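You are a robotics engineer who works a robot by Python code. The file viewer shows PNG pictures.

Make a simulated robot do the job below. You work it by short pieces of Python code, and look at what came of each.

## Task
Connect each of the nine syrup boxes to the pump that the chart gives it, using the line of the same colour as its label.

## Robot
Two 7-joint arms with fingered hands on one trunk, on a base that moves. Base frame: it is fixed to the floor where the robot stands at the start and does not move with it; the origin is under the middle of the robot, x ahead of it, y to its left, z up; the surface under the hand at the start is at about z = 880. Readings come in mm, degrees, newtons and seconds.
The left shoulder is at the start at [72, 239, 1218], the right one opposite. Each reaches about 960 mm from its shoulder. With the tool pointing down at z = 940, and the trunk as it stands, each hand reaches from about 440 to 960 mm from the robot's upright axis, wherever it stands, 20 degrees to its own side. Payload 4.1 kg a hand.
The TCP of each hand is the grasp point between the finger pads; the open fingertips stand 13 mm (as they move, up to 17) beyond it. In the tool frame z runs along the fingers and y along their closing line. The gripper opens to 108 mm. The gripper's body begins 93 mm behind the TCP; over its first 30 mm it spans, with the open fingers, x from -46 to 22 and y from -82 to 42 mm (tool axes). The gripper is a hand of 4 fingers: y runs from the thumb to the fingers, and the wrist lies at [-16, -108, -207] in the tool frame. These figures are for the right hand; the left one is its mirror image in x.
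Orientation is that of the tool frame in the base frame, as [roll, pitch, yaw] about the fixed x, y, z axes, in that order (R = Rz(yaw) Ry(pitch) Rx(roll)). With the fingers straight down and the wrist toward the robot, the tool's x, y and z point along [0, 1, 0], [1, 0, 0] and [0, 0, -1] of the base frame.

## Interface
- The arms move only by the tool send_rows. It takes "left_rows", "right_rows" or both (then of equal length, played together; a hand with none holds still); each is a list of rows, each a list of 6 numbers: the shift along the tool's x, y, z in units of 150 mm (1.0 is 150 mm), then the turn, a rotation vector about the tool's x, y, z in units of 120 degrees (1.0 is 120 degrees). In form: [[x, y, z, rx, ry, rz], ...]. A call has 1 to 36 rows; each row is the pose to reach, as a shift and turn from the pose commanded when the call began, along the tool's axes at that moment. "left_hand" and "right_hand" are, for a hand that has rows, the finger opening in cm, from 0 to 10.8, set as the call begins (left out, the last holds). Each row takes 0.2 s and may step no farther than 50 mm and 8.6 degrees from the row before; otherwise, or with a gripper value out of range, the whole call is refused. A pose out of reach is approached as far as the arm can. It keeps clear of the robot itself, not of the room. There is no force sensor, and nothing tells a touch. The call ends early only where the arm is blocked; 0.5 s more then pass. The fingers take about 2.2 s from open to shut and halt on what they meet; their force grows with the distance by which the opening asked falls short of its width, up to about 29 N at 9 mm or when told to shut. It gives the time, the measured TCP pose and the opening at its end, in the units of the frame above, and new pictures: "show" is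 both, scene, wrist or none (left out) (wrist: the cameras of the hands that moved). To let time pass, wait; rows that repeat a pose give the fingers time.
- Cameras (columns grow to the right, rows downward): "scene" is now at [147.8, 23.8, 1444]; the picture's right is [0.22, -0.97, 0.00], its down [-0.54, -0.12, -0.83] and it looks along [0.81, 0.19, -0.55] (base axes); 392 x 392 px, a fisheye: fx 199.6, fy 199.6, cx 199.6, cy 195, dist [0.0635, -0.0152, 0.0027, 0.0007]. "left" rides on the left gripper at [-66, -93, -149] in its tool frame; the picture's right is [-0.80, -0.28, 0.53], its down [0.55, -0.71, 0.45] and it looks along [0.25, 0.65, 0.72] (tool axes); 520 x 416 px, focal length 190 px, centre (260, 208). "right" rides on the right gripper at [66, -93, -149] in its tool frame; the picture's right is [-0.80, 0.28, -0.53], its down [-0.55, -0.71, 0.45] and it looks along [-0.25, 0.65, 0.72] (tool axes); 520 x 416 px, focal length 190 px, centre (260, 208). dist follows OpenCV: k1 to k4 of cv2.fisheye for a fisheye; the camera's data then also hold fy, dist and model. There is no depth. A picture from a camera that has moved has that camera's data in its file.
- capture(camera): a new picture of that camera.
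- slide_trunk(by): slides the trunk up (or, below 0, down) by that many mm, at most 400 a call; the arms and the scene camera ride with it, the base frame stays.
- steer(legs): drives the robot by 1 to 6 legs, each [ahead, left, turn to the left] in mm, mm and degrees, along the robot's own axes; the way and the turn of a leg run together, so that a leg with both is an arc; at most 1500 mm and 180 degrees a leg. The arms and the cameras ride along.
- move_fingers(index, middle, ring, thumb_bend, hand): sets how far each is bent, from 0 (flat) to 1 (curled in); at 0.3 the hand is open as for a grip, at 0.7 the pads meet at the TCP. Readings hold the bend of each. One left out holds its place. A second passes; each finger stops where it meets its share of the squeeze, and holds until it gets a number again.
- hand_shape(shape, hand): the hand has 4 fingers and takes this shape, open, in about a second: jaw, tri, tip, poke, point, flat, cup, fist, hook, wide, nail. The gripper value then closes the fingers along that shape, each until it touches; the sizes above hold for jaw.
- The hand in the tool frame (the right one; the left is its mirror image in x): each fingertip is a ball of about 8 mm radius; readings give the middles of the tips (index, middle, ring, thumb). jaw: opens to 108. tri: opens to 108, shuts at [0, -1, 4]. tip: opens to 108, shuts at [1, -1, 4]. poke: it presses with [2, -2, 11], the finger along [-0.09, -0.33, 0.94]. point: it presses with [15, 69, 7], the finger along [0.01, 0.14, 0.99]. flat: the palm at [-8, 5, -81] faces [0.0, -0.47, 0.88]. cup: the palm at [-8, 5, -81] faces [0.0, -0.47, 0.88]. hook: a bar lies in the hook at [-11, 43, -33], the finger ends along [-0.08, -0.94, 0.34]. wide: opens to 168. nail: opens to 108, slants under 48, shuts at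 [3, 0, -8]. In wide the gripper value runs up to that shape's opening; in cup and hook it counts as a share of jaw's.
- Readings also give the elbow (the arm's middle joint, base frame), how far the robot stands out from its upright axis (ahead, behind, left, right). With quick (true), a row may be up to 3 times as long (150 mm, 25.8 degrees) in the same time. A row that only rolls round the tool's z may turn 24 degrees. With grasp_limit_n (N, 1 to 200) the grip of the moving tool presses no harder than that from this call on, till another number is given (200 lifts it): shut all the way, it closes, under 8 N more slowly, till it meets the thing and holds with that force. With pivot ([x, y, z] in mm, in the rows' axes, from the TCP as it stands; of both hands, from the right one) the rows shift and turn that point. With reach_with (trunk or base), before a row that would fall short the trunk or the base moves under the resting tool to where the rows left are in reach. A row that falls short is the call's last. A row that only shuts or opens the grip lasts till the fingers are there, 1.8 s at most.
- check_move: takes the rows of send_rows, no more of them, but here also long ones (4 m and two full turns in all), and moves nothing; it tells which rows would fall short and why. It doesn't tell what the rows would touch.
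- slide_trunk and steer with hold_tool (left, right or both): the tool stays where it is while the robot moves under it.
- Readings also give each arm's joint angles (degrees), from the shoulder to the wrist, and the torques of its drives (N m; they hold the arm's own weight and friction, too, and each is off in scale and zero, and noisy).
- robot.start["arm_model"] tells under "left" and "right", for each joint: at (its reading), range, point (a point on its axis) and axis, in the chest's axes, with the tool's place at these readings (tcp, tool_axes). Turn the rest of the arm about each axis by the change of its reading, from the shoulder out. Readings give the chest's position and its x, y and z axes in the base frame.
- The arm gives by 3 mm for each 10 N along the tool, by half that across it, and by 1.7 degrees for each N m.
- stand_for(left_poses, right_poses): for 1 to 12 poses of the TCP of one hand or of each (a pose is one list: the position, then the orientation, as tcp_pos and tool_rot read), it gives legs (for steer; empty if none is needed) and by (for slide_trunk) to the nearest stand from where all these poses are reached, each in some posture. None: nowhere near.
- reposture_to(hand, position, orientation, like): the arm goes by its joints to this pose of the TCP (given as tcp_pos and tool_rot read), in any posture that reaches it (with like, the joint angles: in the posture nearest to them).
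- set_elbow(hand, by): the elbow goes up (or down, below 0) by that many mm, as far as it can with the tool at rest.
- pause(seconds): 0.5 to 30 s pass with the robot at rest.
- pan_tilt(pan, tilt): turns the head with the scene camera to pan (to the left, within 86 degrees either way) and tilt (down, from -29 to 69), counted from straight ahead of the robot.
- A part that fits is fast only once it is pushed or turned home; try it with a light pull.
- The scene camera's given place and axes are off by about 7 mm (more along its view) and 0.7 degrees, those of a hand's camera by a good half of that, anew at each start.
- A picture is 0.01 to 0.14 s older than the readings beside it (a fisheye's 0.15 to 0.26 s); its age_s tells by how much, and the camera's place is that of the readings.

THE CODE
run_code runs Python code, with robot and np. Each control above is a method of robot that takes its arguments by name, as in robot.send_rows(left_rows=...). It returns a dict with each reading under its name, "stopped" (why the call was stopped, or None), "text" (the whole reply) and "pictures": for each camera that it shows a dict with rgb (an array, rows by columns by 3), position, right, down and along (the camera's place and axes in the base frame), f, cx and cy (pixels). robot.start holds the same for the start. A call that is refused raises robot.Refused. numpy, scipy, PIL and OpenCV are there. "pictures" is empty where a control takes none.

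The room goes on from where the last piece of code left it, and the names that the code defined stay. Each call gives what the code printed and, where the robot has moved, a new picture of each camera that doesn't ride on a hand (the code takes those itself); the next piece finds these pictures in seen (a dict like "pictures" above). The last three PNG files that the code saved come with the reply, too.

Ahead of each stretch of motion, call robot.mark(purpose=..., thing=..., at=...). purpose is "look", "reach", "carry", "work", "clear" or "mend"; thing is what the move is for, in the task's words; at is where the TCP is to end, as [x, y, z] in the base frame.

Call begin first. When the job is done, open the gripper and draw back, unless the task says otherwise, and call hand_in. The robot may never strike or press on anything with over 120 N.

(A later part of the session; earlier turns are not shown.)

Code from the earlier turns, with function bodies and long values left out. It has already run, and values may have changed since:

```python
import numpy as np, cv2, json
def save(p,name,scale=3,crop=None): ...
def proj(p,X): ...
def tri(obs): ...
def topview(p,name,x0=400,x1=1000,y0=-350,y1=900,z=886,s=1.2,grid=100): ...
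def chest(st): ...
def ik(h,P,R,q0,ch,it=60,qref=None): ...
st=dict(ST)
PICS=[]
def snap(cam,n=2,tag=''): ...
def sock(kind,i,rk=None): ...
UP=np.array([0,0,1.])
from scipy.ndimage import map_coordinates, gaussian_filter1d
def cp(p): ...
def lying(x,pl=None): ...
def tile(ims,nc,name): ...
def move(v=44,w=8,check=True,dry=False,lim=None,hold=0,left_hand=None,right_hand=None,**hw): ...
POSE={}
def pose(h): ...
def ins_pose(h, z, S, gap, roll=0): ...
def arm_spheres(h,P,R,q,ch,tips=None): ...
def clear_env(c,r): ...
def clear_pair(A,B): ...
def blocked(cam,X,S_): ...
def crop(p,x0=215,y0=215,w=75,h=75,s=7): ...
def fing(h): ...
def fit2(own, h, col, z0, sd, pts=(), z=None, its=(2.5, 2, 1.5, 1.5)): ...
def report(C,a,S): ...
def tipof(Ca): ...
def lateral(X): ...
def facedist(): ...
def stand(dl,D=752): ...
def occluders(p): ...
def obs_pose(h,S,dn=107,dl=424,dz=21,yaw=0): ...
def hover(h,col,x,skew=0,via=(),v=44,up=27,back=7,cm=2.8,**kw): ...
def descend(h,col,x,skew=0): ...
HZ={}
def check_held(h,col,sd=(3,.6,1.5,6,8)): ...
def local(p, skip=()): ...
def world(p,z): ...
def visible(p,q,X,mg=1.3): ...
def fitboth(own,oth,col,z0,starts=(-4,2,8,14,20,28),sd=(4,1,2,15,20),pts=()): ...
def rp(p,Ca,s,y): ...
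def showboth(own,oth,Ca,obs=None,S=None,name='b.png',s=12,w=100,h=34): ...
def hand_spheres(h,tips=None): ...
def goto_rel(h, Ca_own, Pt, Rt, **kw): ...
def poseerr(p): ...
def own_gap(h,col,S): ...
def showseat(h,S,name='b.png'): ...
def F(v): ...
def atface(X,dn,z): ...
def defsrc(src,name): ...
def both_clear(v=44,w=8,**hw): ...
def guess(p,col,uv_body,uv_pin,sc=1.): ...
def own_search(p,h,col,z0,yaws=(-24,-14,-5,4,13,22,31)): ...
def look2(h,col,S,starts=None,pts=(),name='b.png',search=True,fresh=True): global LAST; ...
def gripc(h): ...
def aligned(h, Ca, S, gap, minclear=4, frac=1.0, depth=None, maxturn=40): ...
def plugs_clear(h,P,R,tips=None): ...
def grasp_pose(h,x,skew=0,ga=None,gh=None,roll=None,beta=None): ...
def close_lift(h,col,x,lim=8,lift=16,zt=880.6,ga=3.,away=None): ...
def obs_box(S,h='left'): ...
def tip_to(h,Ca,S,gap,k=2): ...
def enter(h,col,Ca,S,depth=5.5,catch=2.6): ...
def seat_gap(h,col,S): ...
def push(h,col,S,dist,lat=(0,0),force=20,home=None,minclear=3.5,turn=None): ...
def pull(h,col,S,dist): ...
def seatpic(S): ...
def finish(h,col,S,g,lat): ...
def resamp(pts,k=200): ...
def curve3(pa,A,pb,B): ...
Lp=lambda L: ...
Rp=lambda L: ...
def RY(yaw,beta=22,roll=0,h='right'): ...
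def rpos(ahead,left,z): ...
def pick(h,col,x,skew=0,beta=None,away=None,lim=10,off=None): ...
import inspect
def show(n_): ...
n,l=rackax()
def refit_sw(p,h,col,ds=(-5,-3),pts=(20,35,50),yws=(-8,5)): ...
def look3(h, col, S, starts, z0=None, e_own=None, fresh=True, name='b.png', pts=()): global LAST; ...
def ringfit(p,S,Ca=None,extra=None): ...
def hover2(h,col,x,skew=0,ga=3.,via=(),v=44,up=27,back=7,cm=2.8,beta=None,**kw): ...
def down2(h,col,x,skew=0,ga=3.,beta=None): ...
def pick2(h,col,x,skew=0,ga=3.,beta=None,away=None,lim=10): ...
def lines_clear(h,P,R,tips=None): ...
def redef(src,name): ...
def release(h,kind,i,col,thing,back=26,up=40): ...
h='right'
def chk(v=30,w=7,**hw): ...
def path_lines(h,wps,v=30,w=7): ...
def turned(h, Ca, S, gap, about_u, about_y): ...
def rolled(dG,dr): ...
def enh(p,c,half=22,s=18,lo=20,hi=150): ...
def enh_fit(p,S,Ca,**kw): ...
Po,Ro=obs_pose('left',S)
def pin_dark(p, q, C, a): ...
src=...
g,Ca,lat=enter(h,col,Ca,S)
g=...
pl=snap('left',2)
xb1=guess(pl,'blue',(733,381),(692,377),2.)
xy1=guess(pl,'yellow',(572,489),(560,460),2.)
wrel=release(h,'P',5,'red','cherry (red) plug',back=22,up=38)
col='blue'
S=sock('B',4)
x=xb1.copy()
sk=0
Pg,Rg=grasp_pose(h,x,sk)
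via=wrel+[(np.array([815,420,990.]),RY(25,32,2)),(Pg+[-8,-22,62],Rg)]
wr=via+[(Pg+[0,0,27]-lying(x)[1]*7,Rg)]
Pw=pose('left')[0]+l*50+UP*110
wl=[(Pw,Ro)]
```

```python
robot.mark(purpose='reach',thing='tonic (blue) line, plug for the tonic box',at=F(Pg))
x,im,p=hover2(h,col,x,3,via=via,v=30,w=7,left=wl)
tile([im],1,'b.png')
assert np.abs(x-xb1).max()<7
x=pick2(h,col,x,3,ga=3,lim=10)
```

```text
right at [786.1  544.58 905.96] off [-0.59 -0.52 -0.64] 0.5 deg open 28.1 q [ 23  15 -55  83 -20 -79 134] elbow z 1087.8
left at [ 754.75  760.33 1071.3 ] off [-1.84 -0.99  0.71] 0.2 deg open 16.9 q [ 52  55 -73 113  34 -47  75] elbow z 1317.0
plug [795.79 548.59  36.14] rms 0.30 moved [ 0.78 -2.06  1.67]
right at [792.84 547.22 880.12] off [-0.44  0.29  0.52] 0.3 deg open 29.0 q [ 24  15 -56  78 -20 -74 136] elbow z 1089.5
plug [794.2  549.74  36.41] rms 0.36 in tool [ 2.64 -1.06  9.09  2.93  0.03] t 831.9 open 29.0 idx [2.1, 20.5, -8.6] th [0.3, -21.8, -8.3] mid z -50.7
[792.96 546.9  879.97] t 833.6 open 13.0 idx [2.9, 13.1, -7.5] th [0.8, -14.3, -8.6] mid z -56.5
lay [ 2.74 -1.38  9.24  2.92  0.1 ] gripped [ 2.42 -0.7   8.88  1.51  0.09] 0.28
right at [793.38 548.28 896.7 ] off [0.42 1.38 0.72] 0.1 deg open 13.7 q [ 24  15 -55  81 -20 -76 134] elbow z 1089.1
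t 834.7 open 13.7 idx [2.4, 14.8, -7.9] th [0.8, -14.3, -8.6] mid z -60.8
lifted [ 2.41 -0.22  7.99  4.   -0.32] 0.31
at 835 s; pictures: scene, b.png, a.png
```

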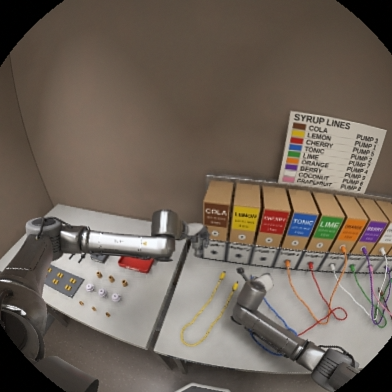

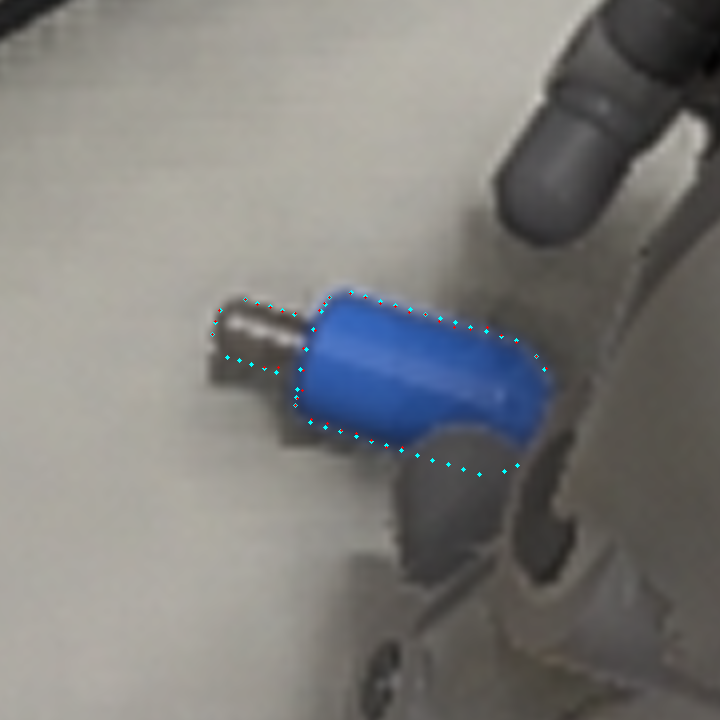

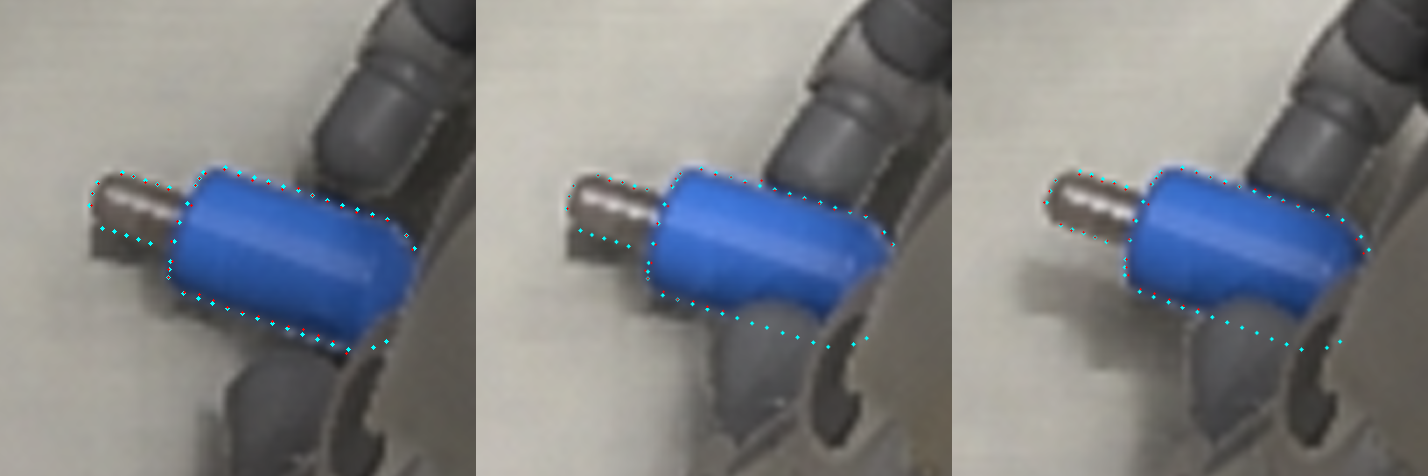

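```python
P,R=pose(h); zi=HZ[h].copy(); zi[3]=-8; zi[4]=0
Pi,Ri=ins_pose(h,zi,S,16,88); Po,Ro=obs_box(S)
wr=[(np.array([792,535,940.]),RY(34,32,25)),(np.array([797,470,1012.]),RY(22,32,66)),(Pi-n*38+l*4-UP*3,RY(11,32,86)),(Pi,Ri)]
Pl0=pose('left')[0]; wl=[(Pl0*.7+Po*.3+UP*20,Ro),(Po,Ro)]
cl=both_clear(right=wr,left=wl,v=26,w=7); print(path_lines(h,wr),chk(26,7,right=wr,left=wl))
assert cl[:,0].min()>60
robot.mark(purpose='carry',thing='tonic (blue) line to the tonic box',at=F(Pi))
move(right=wr,left=wl,v=26,w=7,right_hand=0,lim=13); print(fing(h))
HZ[h][3]=-8
Ca=look2(h,col,S,starts=np.arange(-20,35,6)); save(LAST[1],'a.png',2)
```

```text
arms, rack, table, plugs: [[136, 142, 147, 152, 159, 169, 173, 168, 163, 159, 159, 161, 163, 164, 157, 155], [54, 54, 54, 54, 54, 54, 53, 53, 53, 53, 53, 53, 53, 52, 48, 39], [22, 32, 41, 51, 59, 65, 72, 79, 86, 94, 102, 112, 122, 131, 135, 136], [100, 94, 89, 84, 79, 74, 71, 69, 69, 71, 71, 72, 75, 78, 76, 75]]
{} 16 rows: every row is in reach
right at [ 864.94  416.96 1058.93] off [ 0.85 -0.37 -0.32] 0.3 deg open 12.4 q [ 24  23   0  92  62 -84 139] elbow z 1120.5
left at [ 782.    574.6  1113.04] off [ 0.45 -0.19  1.62] 0.4 deg open 16.9 q [ 63  33 -75 106  32 -62  85] elbow z 1306.4
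t 839.1 open 12.4 idx [2.4, 14.1, -7.1] th [0.8, -14.3, -8.6] mid z -63.2
own 27.3 [ 2.57 -0.42  6.27 -3.4   0.58]
rings ([-0.17, -0.13, -0.65], 48) ([-0.05, -0.02, -0.59], 48)
  score 76.4 [21.9 25.2] [ 2.41 -1.33  8.19 -7.47  7.38]
  score 76.4 [21.8 25.3] [ 2.41 -1.32  8.21 -7.52  7.36]
  score 76.3 [22.1 25.1] [ 2.41 -1.34  8.18 -7.45  7.38]
pin end: gap 14.6 left -4.9 up 1.0 | yaw -7.1 pitch -0.1
at 845 s; pictures: scene, b.png, a.png
```

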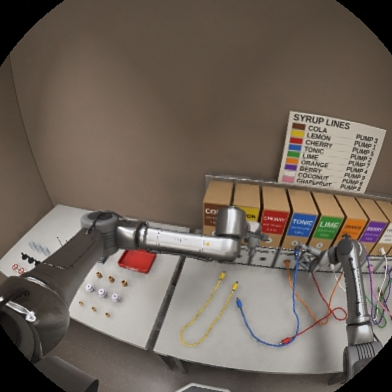

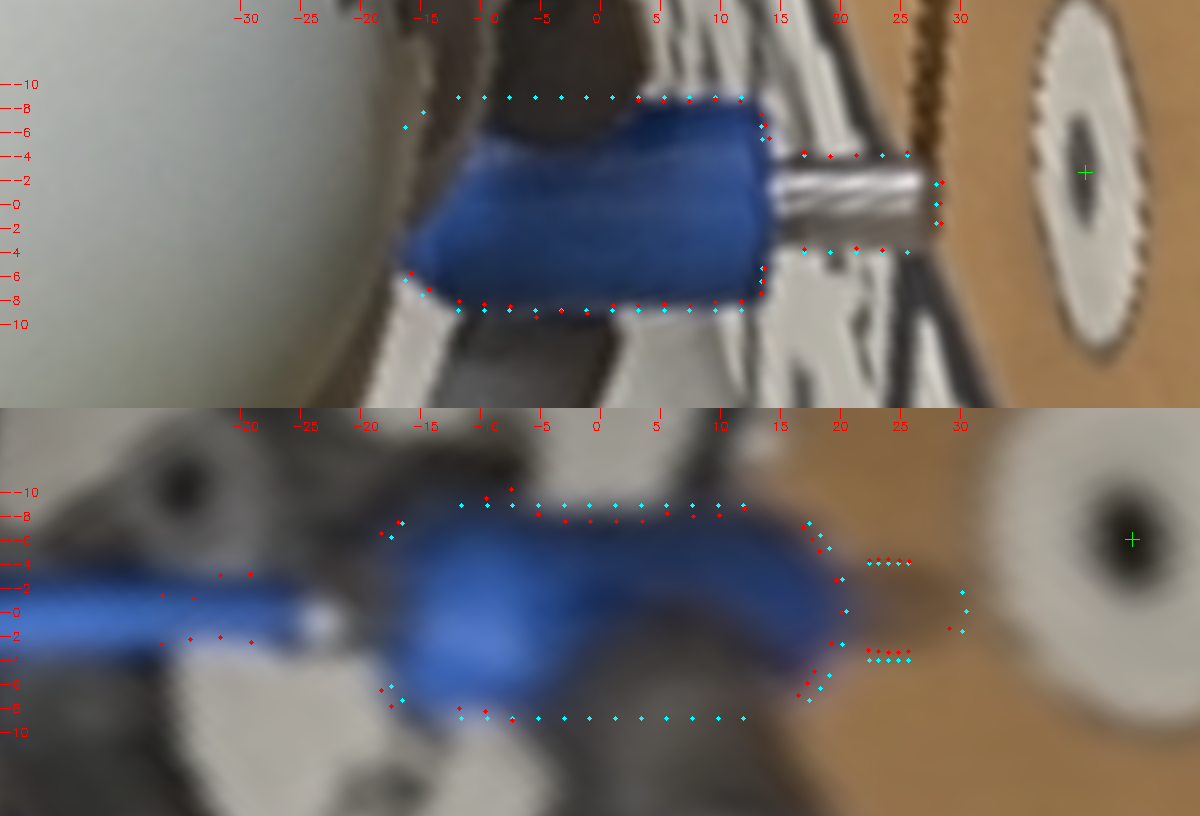

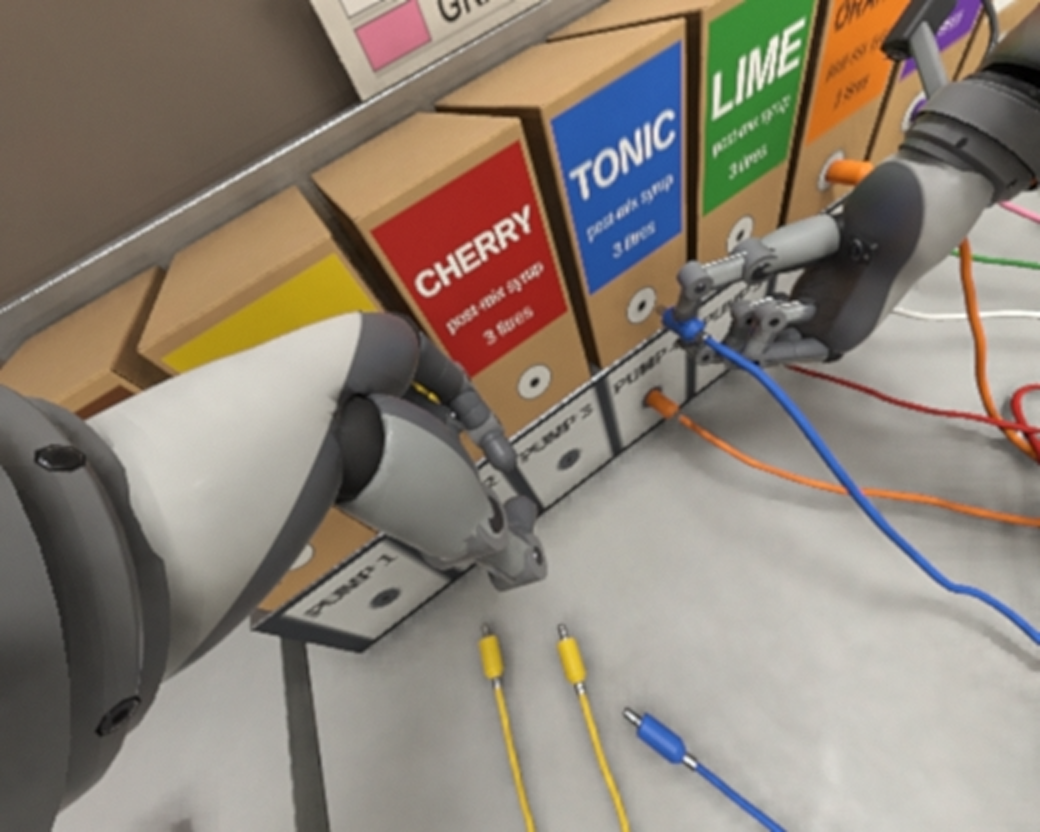

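```python
POSE[h]=poseerr(LAST[0]); Pt,Rt=aligned(h,Ca,S,gap=4.5,frac=.6,depth=5.5)
move(right=[(Pt,Rt)],v=6,w=3)
Ca=look2(h,col,S,search=False,starts=HZ[h][4]+np.array([-6,-3,0,3,6,9])); print(fing(h))
```

```text
left tipped by 0.0, clearance 7.1
right at [ 873.87  420.4  1057.52] off [-0.7   0.35 -0.65] 0.2 deg open 12.8 q [ 27  24   0  86  65 -85 134] elbow z 1131.6
rings ([-0.31, 0.39, -0.41], 46) ([-0.08, -0.13, -0.67], 42)
  score 88.1 [23.9 29.7] [ 2.9  -0.85  8.1  -9.68  8.56]
  score 88.1 [23.9 29.7] [ 2.9  -0.85  8.1  -9.68  8.56]
  score 87.4 [23.8 29.4] [ 2.91 -0.88  8.14 -9.83  8.95]
pin end: gap 4.8 left -0.3 up -0.4 | yaw -4.0 pitch 2.0
t 850.9 open 12.8 idx [2.7, 13.7, -7.4] th [0.8, -14.3, -8.6] mid z -63.2
at 854 s; pictures: scene, b.png
```

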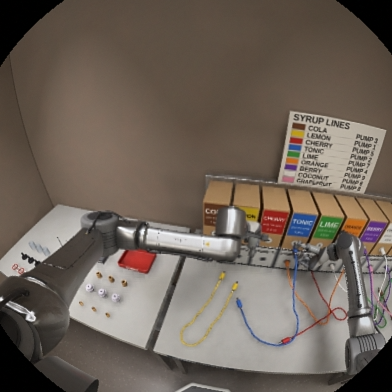

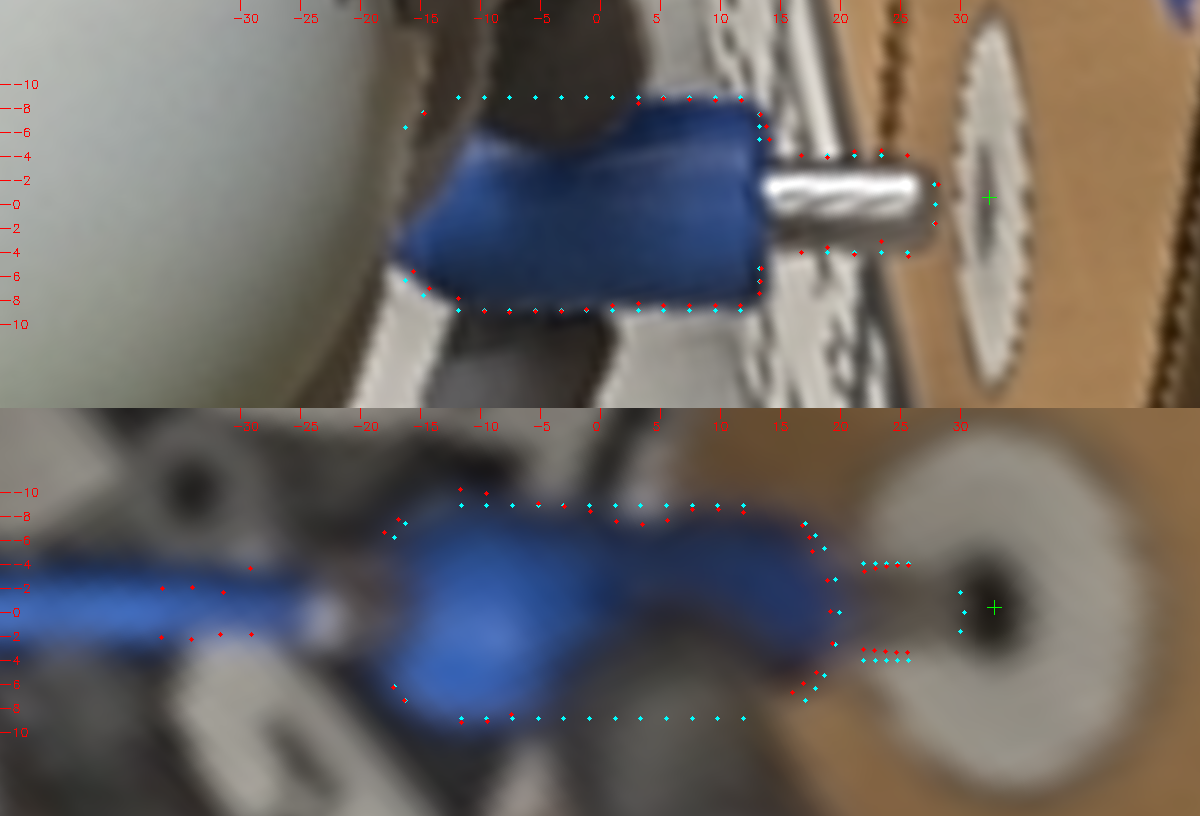

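```python
robot.mark(purpose='work',thing='tonic (blue) plug into the tonic box',at=F(S-n*15))
g,Ca,lat=enter(h,col,Ca,S)
if g<12.3:
    g,short=finish(h,col,S,g,lat)
```

```text
hand off [-1.24 -0.39  0.6 ] t 855.6 open 13.7 idx [2.7, 14.4, -7.2] th [0.8, -14.3, -8.6] mid z -63.2
rings ([-0.31, 0.01, -0.27], 39) ([-0.11, -0.18, -0.72], 34)
  score 83.6 [18.6 30. ] [ 2.3  -0.53  7.44 -7.63  5.11]
  score 83.6 [18.6 30. ] [ 2.3  -0.53  7.44 -7.63  5.11]
  score 83.6 [18.6 30. ] [ 2.3  -0.53  7.44 -7.63  5.11]
pin end: gap -3.2 left -0.3 up 0.4 | yaw -0.6 pitch -0.1
body to face 11.2 (free 8.9); grip left 0.0 up 0.5
rings ([0.06, -1.33, -0.18], 36) ([-0.23, -0.12, -0.78], 26)
  score 59.5 [21.5 19. ] [ 1.03 -0.3   8.08 -5.67 -0.28]
pin end: gap -13.9 left 2.8 up -0.2 | yaw 2.9 pitch -1.0
pushed (back 2.0, turn 1.1): body to face 0.5 arm short 3.9 clear 3.9 t 857.1 open 13.9 idx [2.0, 12.3, -8.0] th [1.1, -14.0, -10.8] mid z -63.2
rings ([-0.48, 0.94, -0.31], 36) ([0.0, -0.21, -0.72], 26)
  score 77.1 [23.1 25. ] [ 2.38 -0.69  8.7  -6.62  0.36]
pin end: gap -13.8 left 0.6 up -1.2 | yaw 2.3 pitch -0.0
pulled: body to face 0.6 hand moved -1.9
at 858 s; pictures: scene, b.png, s.png, a.png
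```

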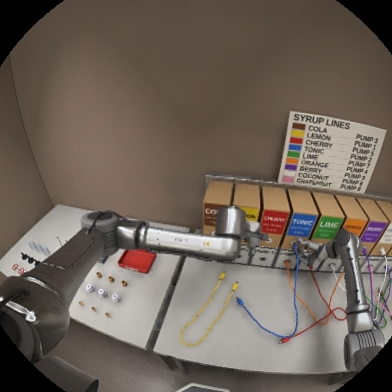

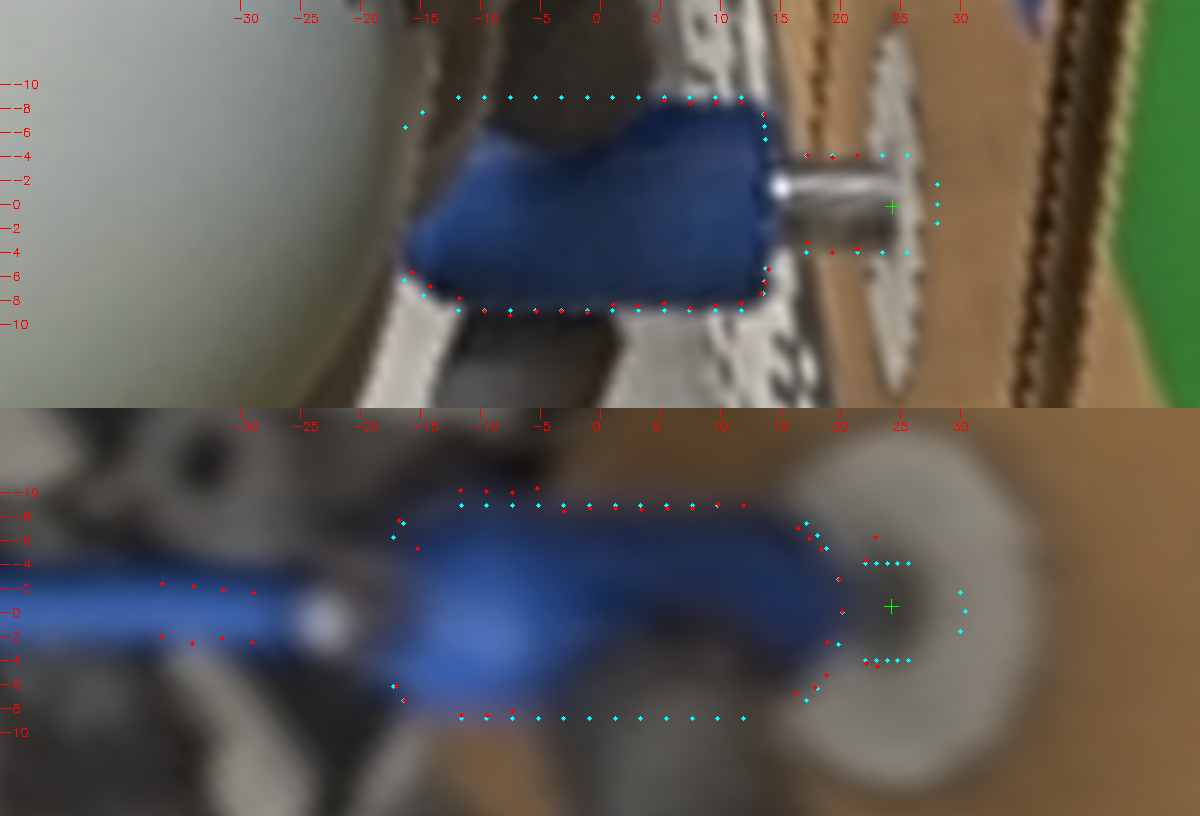

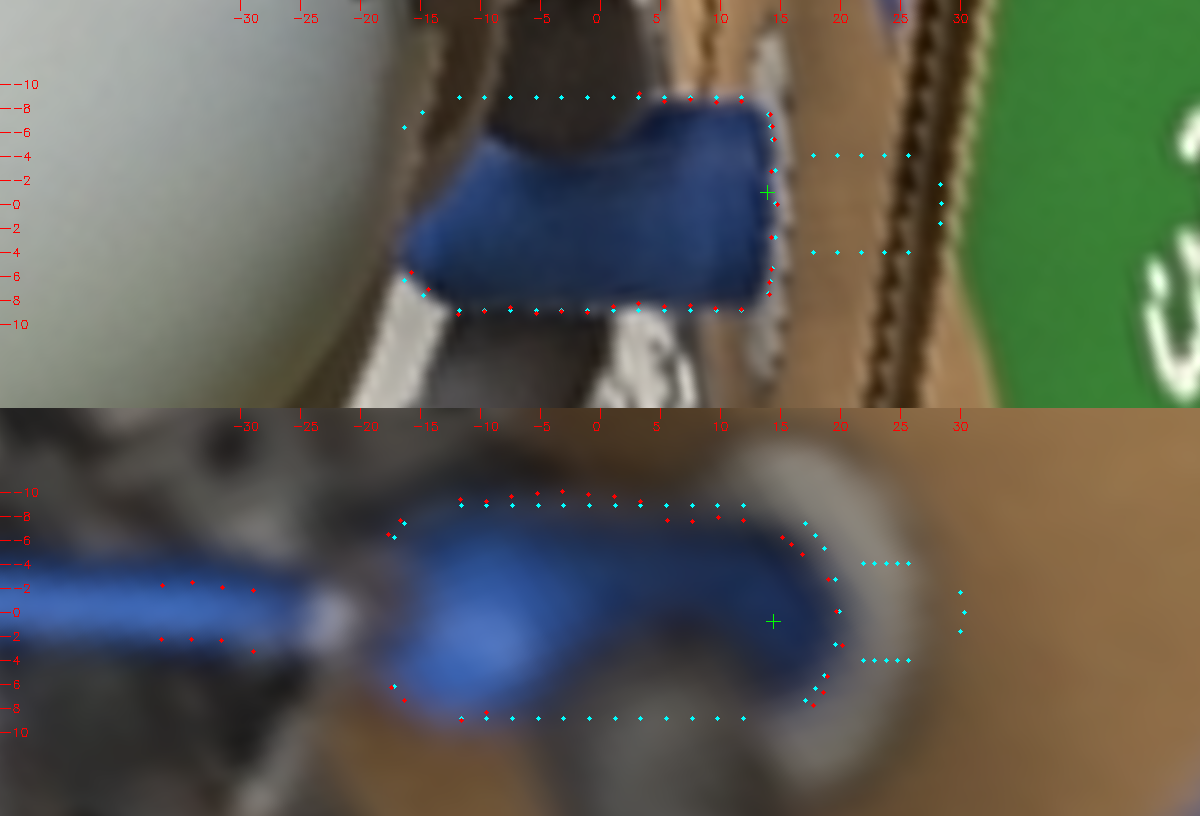

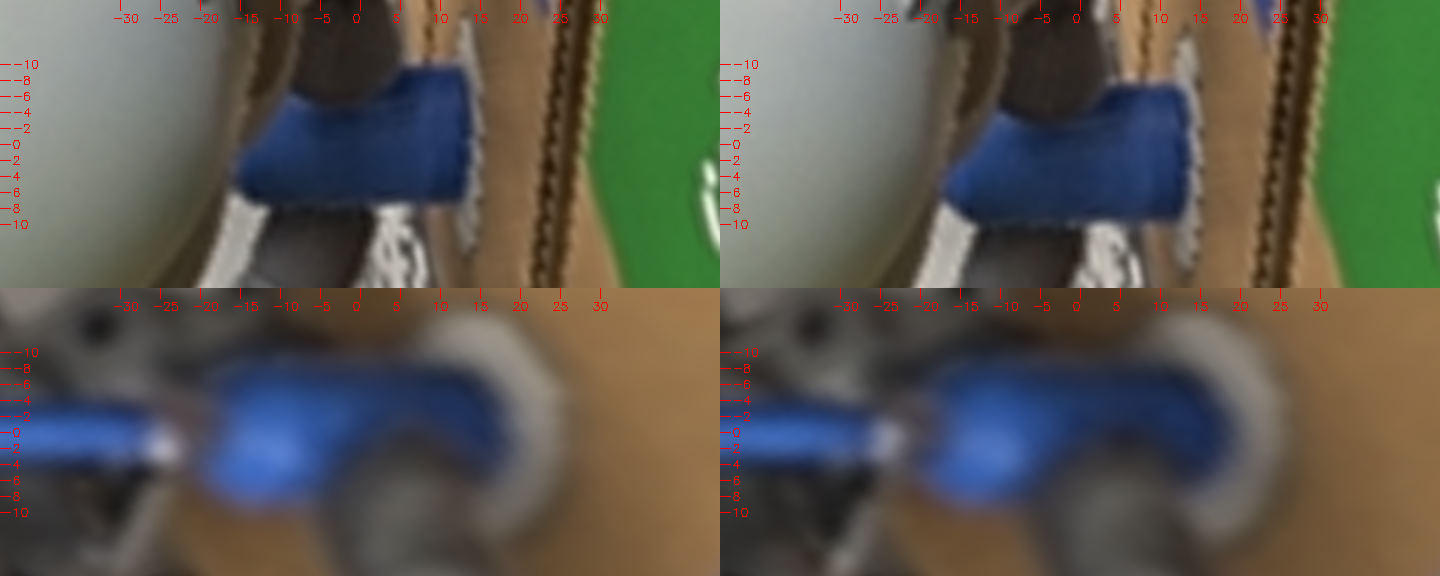

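```python
pA=[p for p in PICS if p['cam']=='left' and abs(p['st']['left_tcp_pos'][1]-333)<5 and p['st']['left_tcp_pos'][2]<892][-1]
pS=[p for p in PICS if p['cam']=='scene' and 450<p['st']['time_s']<455][-1]
ps=snap('scene',3)
tile([crop(pA,110,0,130,110,7),crop(pS,10,205,140,110,7)],2,'a.png'); save(crop(ps,0,190,200,140,8),'b.png',1)
```

```text
at 858 s; pictures: a.png, b.png
```

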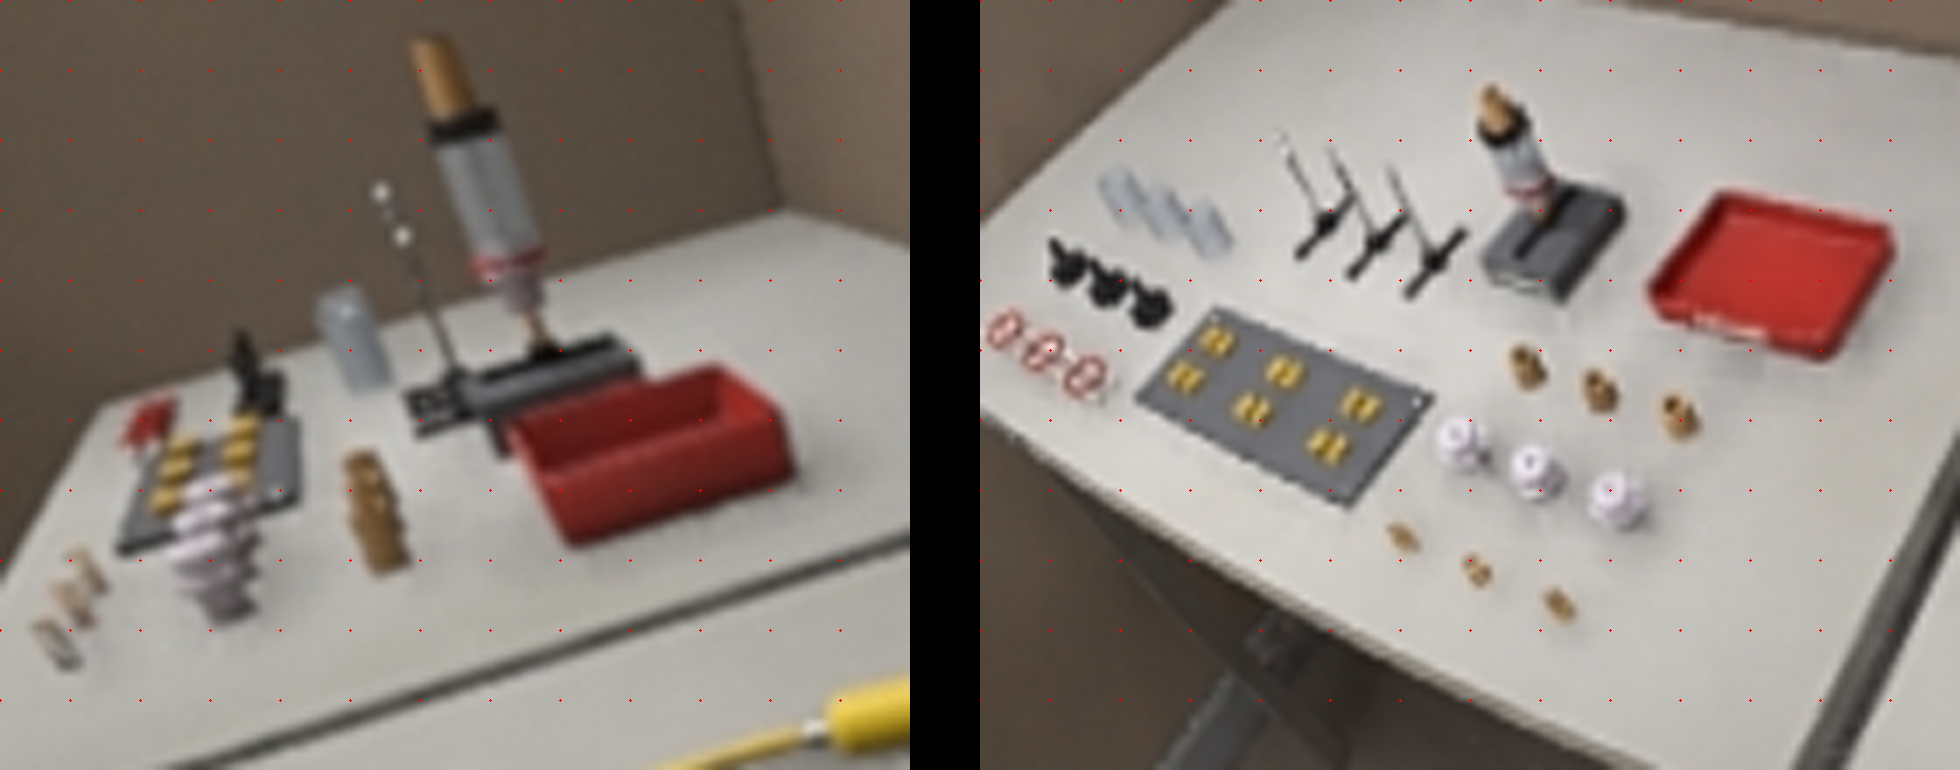

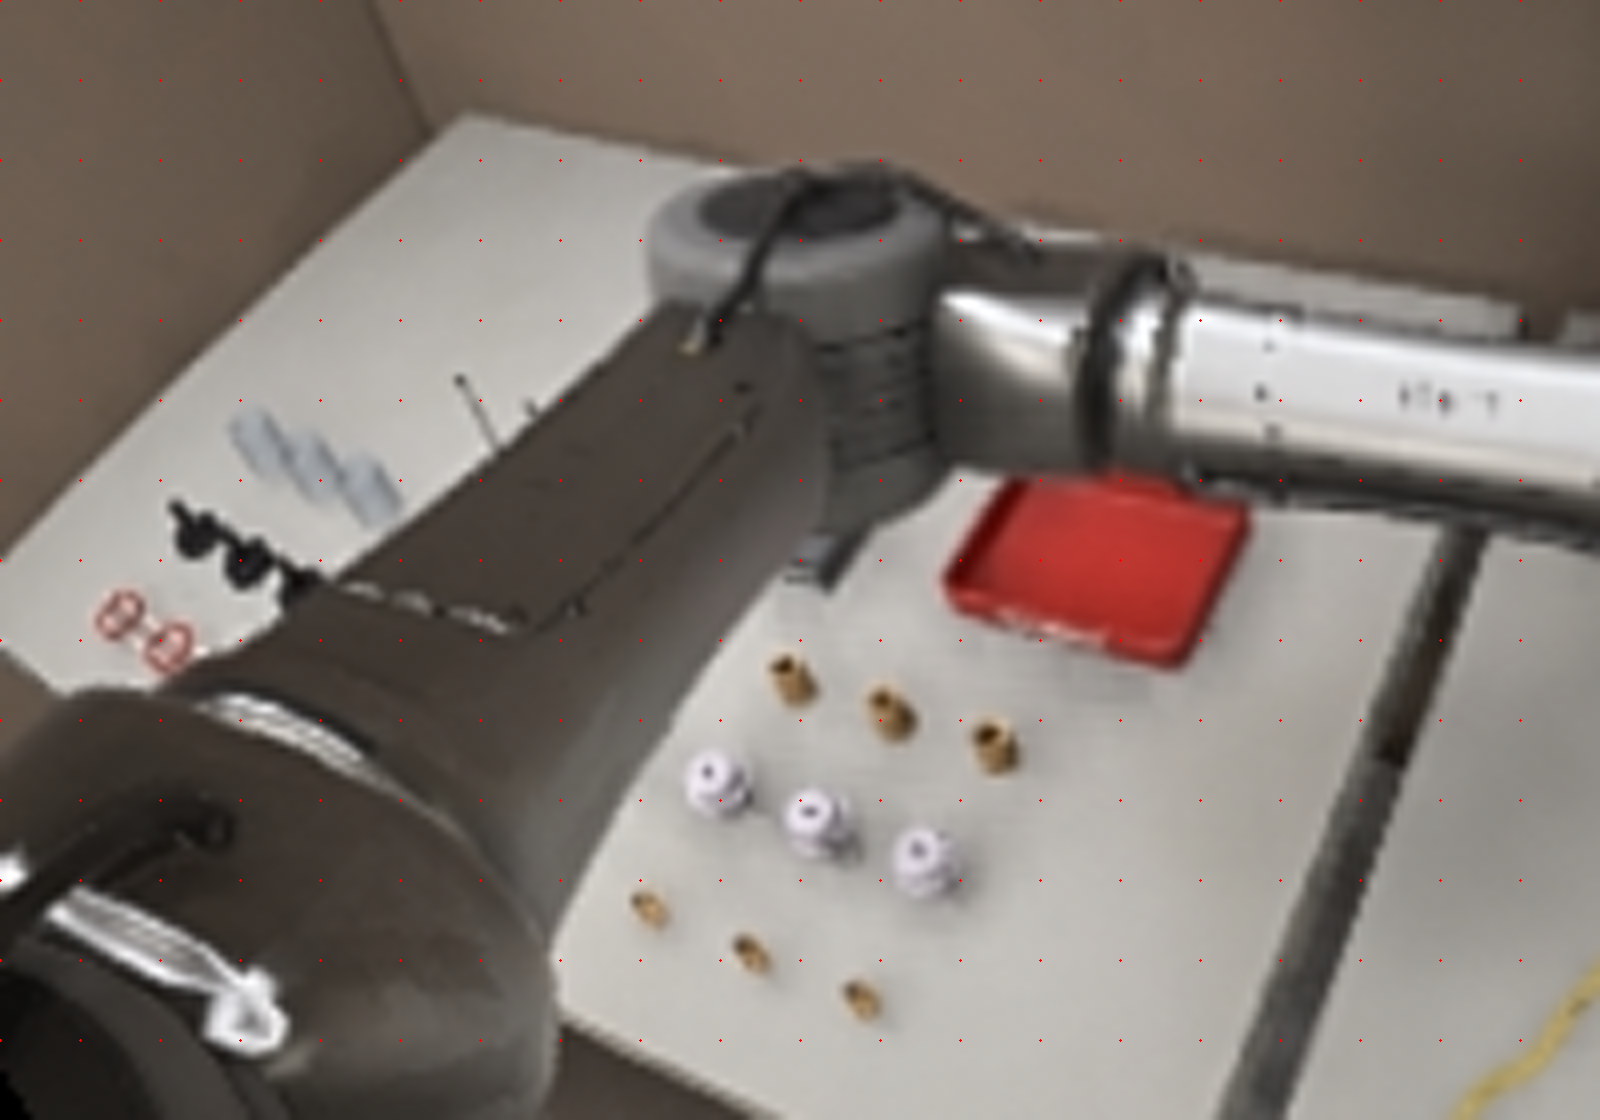

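```python
qa,qs_=cp(pA),cp(pS); ua=lambda x,y:(110+x/7-.5,y/7-.5); us=lambda x,y:(10+(x-980)/7-.5,205+y/7-.5)
top=tri([(qa,*ua(432,40)),(qs_,*us(1490,92))]); print('top',top)
t1=tri([(qa,*ua(548,485)),(qs_,*us(1830,352))]); t2=tri([(qa,*ua(778,410)),(qs_,*us(1893,230))]); t3=tri([(qa,*ua(718,368)),(qs_,*us(1722,195))]); print(t1,t2,t3)
print(tri([(qa,*ua(402,236)),(qs_,*us(1392,170))]))
TOP=top[0]
OBST=(np.array([[TOP[0],TOP[1],z] for z in np.arange(900,TOP[2],25)]+[list(TOP-[0,0,15])]),None); OBST=(OBST[0],np.full(len(OBST[0]),25.))
for k in (1,2,3):
  Sx=sock('P',k); c,C=chest(st); ch2=(c+l*(lateral(Sx)[0]+220),C)
  for dn,dl_,dz in ((107,424,21),(40,260,30),(20,205,30),(60,320,30)):
    Po,Ro=obs_pose('left',Sx,dn=dn,dl=dl_,dz=dz); q,e,er,pts=ik('left',Po,Ro,st['left_joint angles'],ch2); A=arm_spheres('left',Po,Ro,q,ch2)
    cam=Po+Ro@np.array([-66,-93,-149.]); d=cam-Sx
    print(k,(dn,dl_,dz),np.round(Po),np.round(q),round(e),'syringe',round(clear_pair(A,OBST)),'rack',round(clear_env(*A)[0].min()),'cam dn,left,up',np.round([-d@n,d@l,d[2]]))
```

```text
top (array([ 683.59, 1281.03, 1045.02]), [array([ 0. , -0.1]), array([-0. ,  0.1])])
(array([681.98, 991.68, 907.05]), [array([-0.7,  1.4]), array([ 0.1, -0.9])]) (array([ 794.57, 1011.87,  910.25]), [array([-0.1,  0.2]), array([ 0. , -0.1])]) (array([ 775.8 , 1168.75,  906.25]), [array([-0.2,  0.3]), array([ 0. , -0.2])])
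(array([ 622.92, 1378.88,  975.67]), [array([ 0.5, -1.2]), array([-0.2,  0.8])])
1 (107, 424, 21) [ 703. 1155.  960.] [ 38.  54. -67.  99.  33. -34.  61.] 0 syringe 31 rack 346 cam dn,left,up [209. 425. 179.]
1 (40, 260, 30) [ 791. 1001.  969.] [ 47.  31. -67.  84.  32. -43.  62.] 0 syringe 115 rack 175 cam dn,left,up [142. 261. 188.]
1 (20, 205, 30) [818. 949. 969.] [ 51.  24. -68.  75.  32. -43.  62.] 0 syringe 142 rack 120 cam dn,left,up [122. 206. 188.]
1 (60, 320, 30) [ 764. 1058.  969.] [ 44.  40. -67.  91.  32. -41.  62.] 0 syringe 88 rack 236 cam dn,left,up [162. 321. 188.]
2 (107, 424, 21) [ 718. 1044.  960.] [ 38.  54. -67.  99.  33. -34.  61.] 0 syringe 104 rack 238 cam dn,left,up [209. 425. 179.]
2 (40, 260, 30) [806. 890. 969.] [ 47.  31. -67.  84.  32. -43.  62.] 0 syringe 190 rack 63 cam dn,left,up [142. 261. 188.]
2 (20, 205, 30) [833. 838. 969.] [ 51.  24. -68.  75.  32. -43.  62.] 0 syringe 217 rack 8 cam dn,left,up [122. 206. 188.]
2 (60, 320, 30) [778. 947. 969.] [ 44.  40. -67.  91.  32. -41.  62.] 0 syringe 162 rack 125 cam dn,left,up [162. 321. 188.]
3 (107, 424, 21) [733. 933. 960.] [ 38.  54. -67.  99.  33. -34.  61.] 0 syringe 191 rack 134 cam dn,left,up [209. 425. 179.]
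3 (40, 260, 30) [821. 779. 969.] [ 47.  31. -67.  84.  32. -43.  62.] 0 syringe 268 rack -14 cam dn,left,up [142. 261. 188.]
3 (20, 205, 30) [848. 727. 969.] [ 51.  24. -68.  75.  32. -43.  62.] 0 syringe 296 rack -33 cam dn,left,up [122. 206. 188.]
3 (60, 320, 30) [793. 836. 969.] [ 44.  40. -67.  91.  32. -41.  62.] 0 syringe 242 rack 23 cam dn,left,up [162. 321. 188.]
at 858 s; pictures: none, as the robot has not moved
```

```python
wrel=release(h,'B',4,'blue','tonic (blue) plug',back=22,up=36)
S=sock('P',1); col='yellow'; dl=lateral(S)[0]+225; print(dl)
Po,Ro=obs_pose('left',S,dn=97,dl=375)
wr=wrel+[(np.array([845,360,1120.]),RY(18,32,52)),(np.array([825,345,1125.]),RY(26,32,22))]
Pw=Po-l*dl; Pw[2]=1110; wl=[(Pw,Ro)]
cl=both_clear(right=wr,left=wl,v=26,w=7); print(path_lines(h,wr),chk(26,7,right=wr,left=wl))
move(right=wr,left=wl,v=26,w=7)
robot.mark(purpose='reach',thing='lemon (yellow) line, plug for pump 1',at=F(grasp_pose(h,xy1,14)[0]))
r=stand(dl)
pr=snap('right',1); pl=snap('left',1); ps=snap('scene',2); save(pr,'a.png',2); save(pl,'b.png',2)
topview(cp(ps),'c.png',x0=400,x1=1000,y0=50,y1=900,z=886,s=1.8,grid=100)
```

```text
right opening 28.5 tips [[1.7, 22.3, -8.7], [-9.3, -3.8, -52.2], [-27.2, -7.6, -60.2], [-0.5, -21.5, -9.7]] t 859.8
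324.70033881539837
arms, rack, table, plugs: [[179, 213, 230, 245, 261, 278, 296, 313, 329, 346, 354, 356, 356], [11, 25, 33, 38, 45, 47, 47, 46, 45, 45, 44, 44, 45], [129, 130, 142, 156, 170, 184, 199, 211, 217, 224, 230, 230, 230], [8, 25, 32, 38, 46, 57, 68, 78, 84, 90, 96, 99, 100]]
{'B4': 12.2} 13 rows: every row is in reach
right at [ 825.47  344.86 1125.59] off [ 0.47 -0.14  0.59] 0.4 deg open 29.6 q [ 27  42 -26 116  26 -98 128] elbow z 1180.5
left at [ 762.35  784.67 1108.84] off [-0.26 -1.01 -1.16] 0.3 deg open 16.9 q [ 55  60 -72 114  40 -46  72] elbow z 1345.6
base [87.8, 874.7, 7.4] face 754 t 865.8
at 866 s; pictures: scene, a.png, b.png, c.png
```

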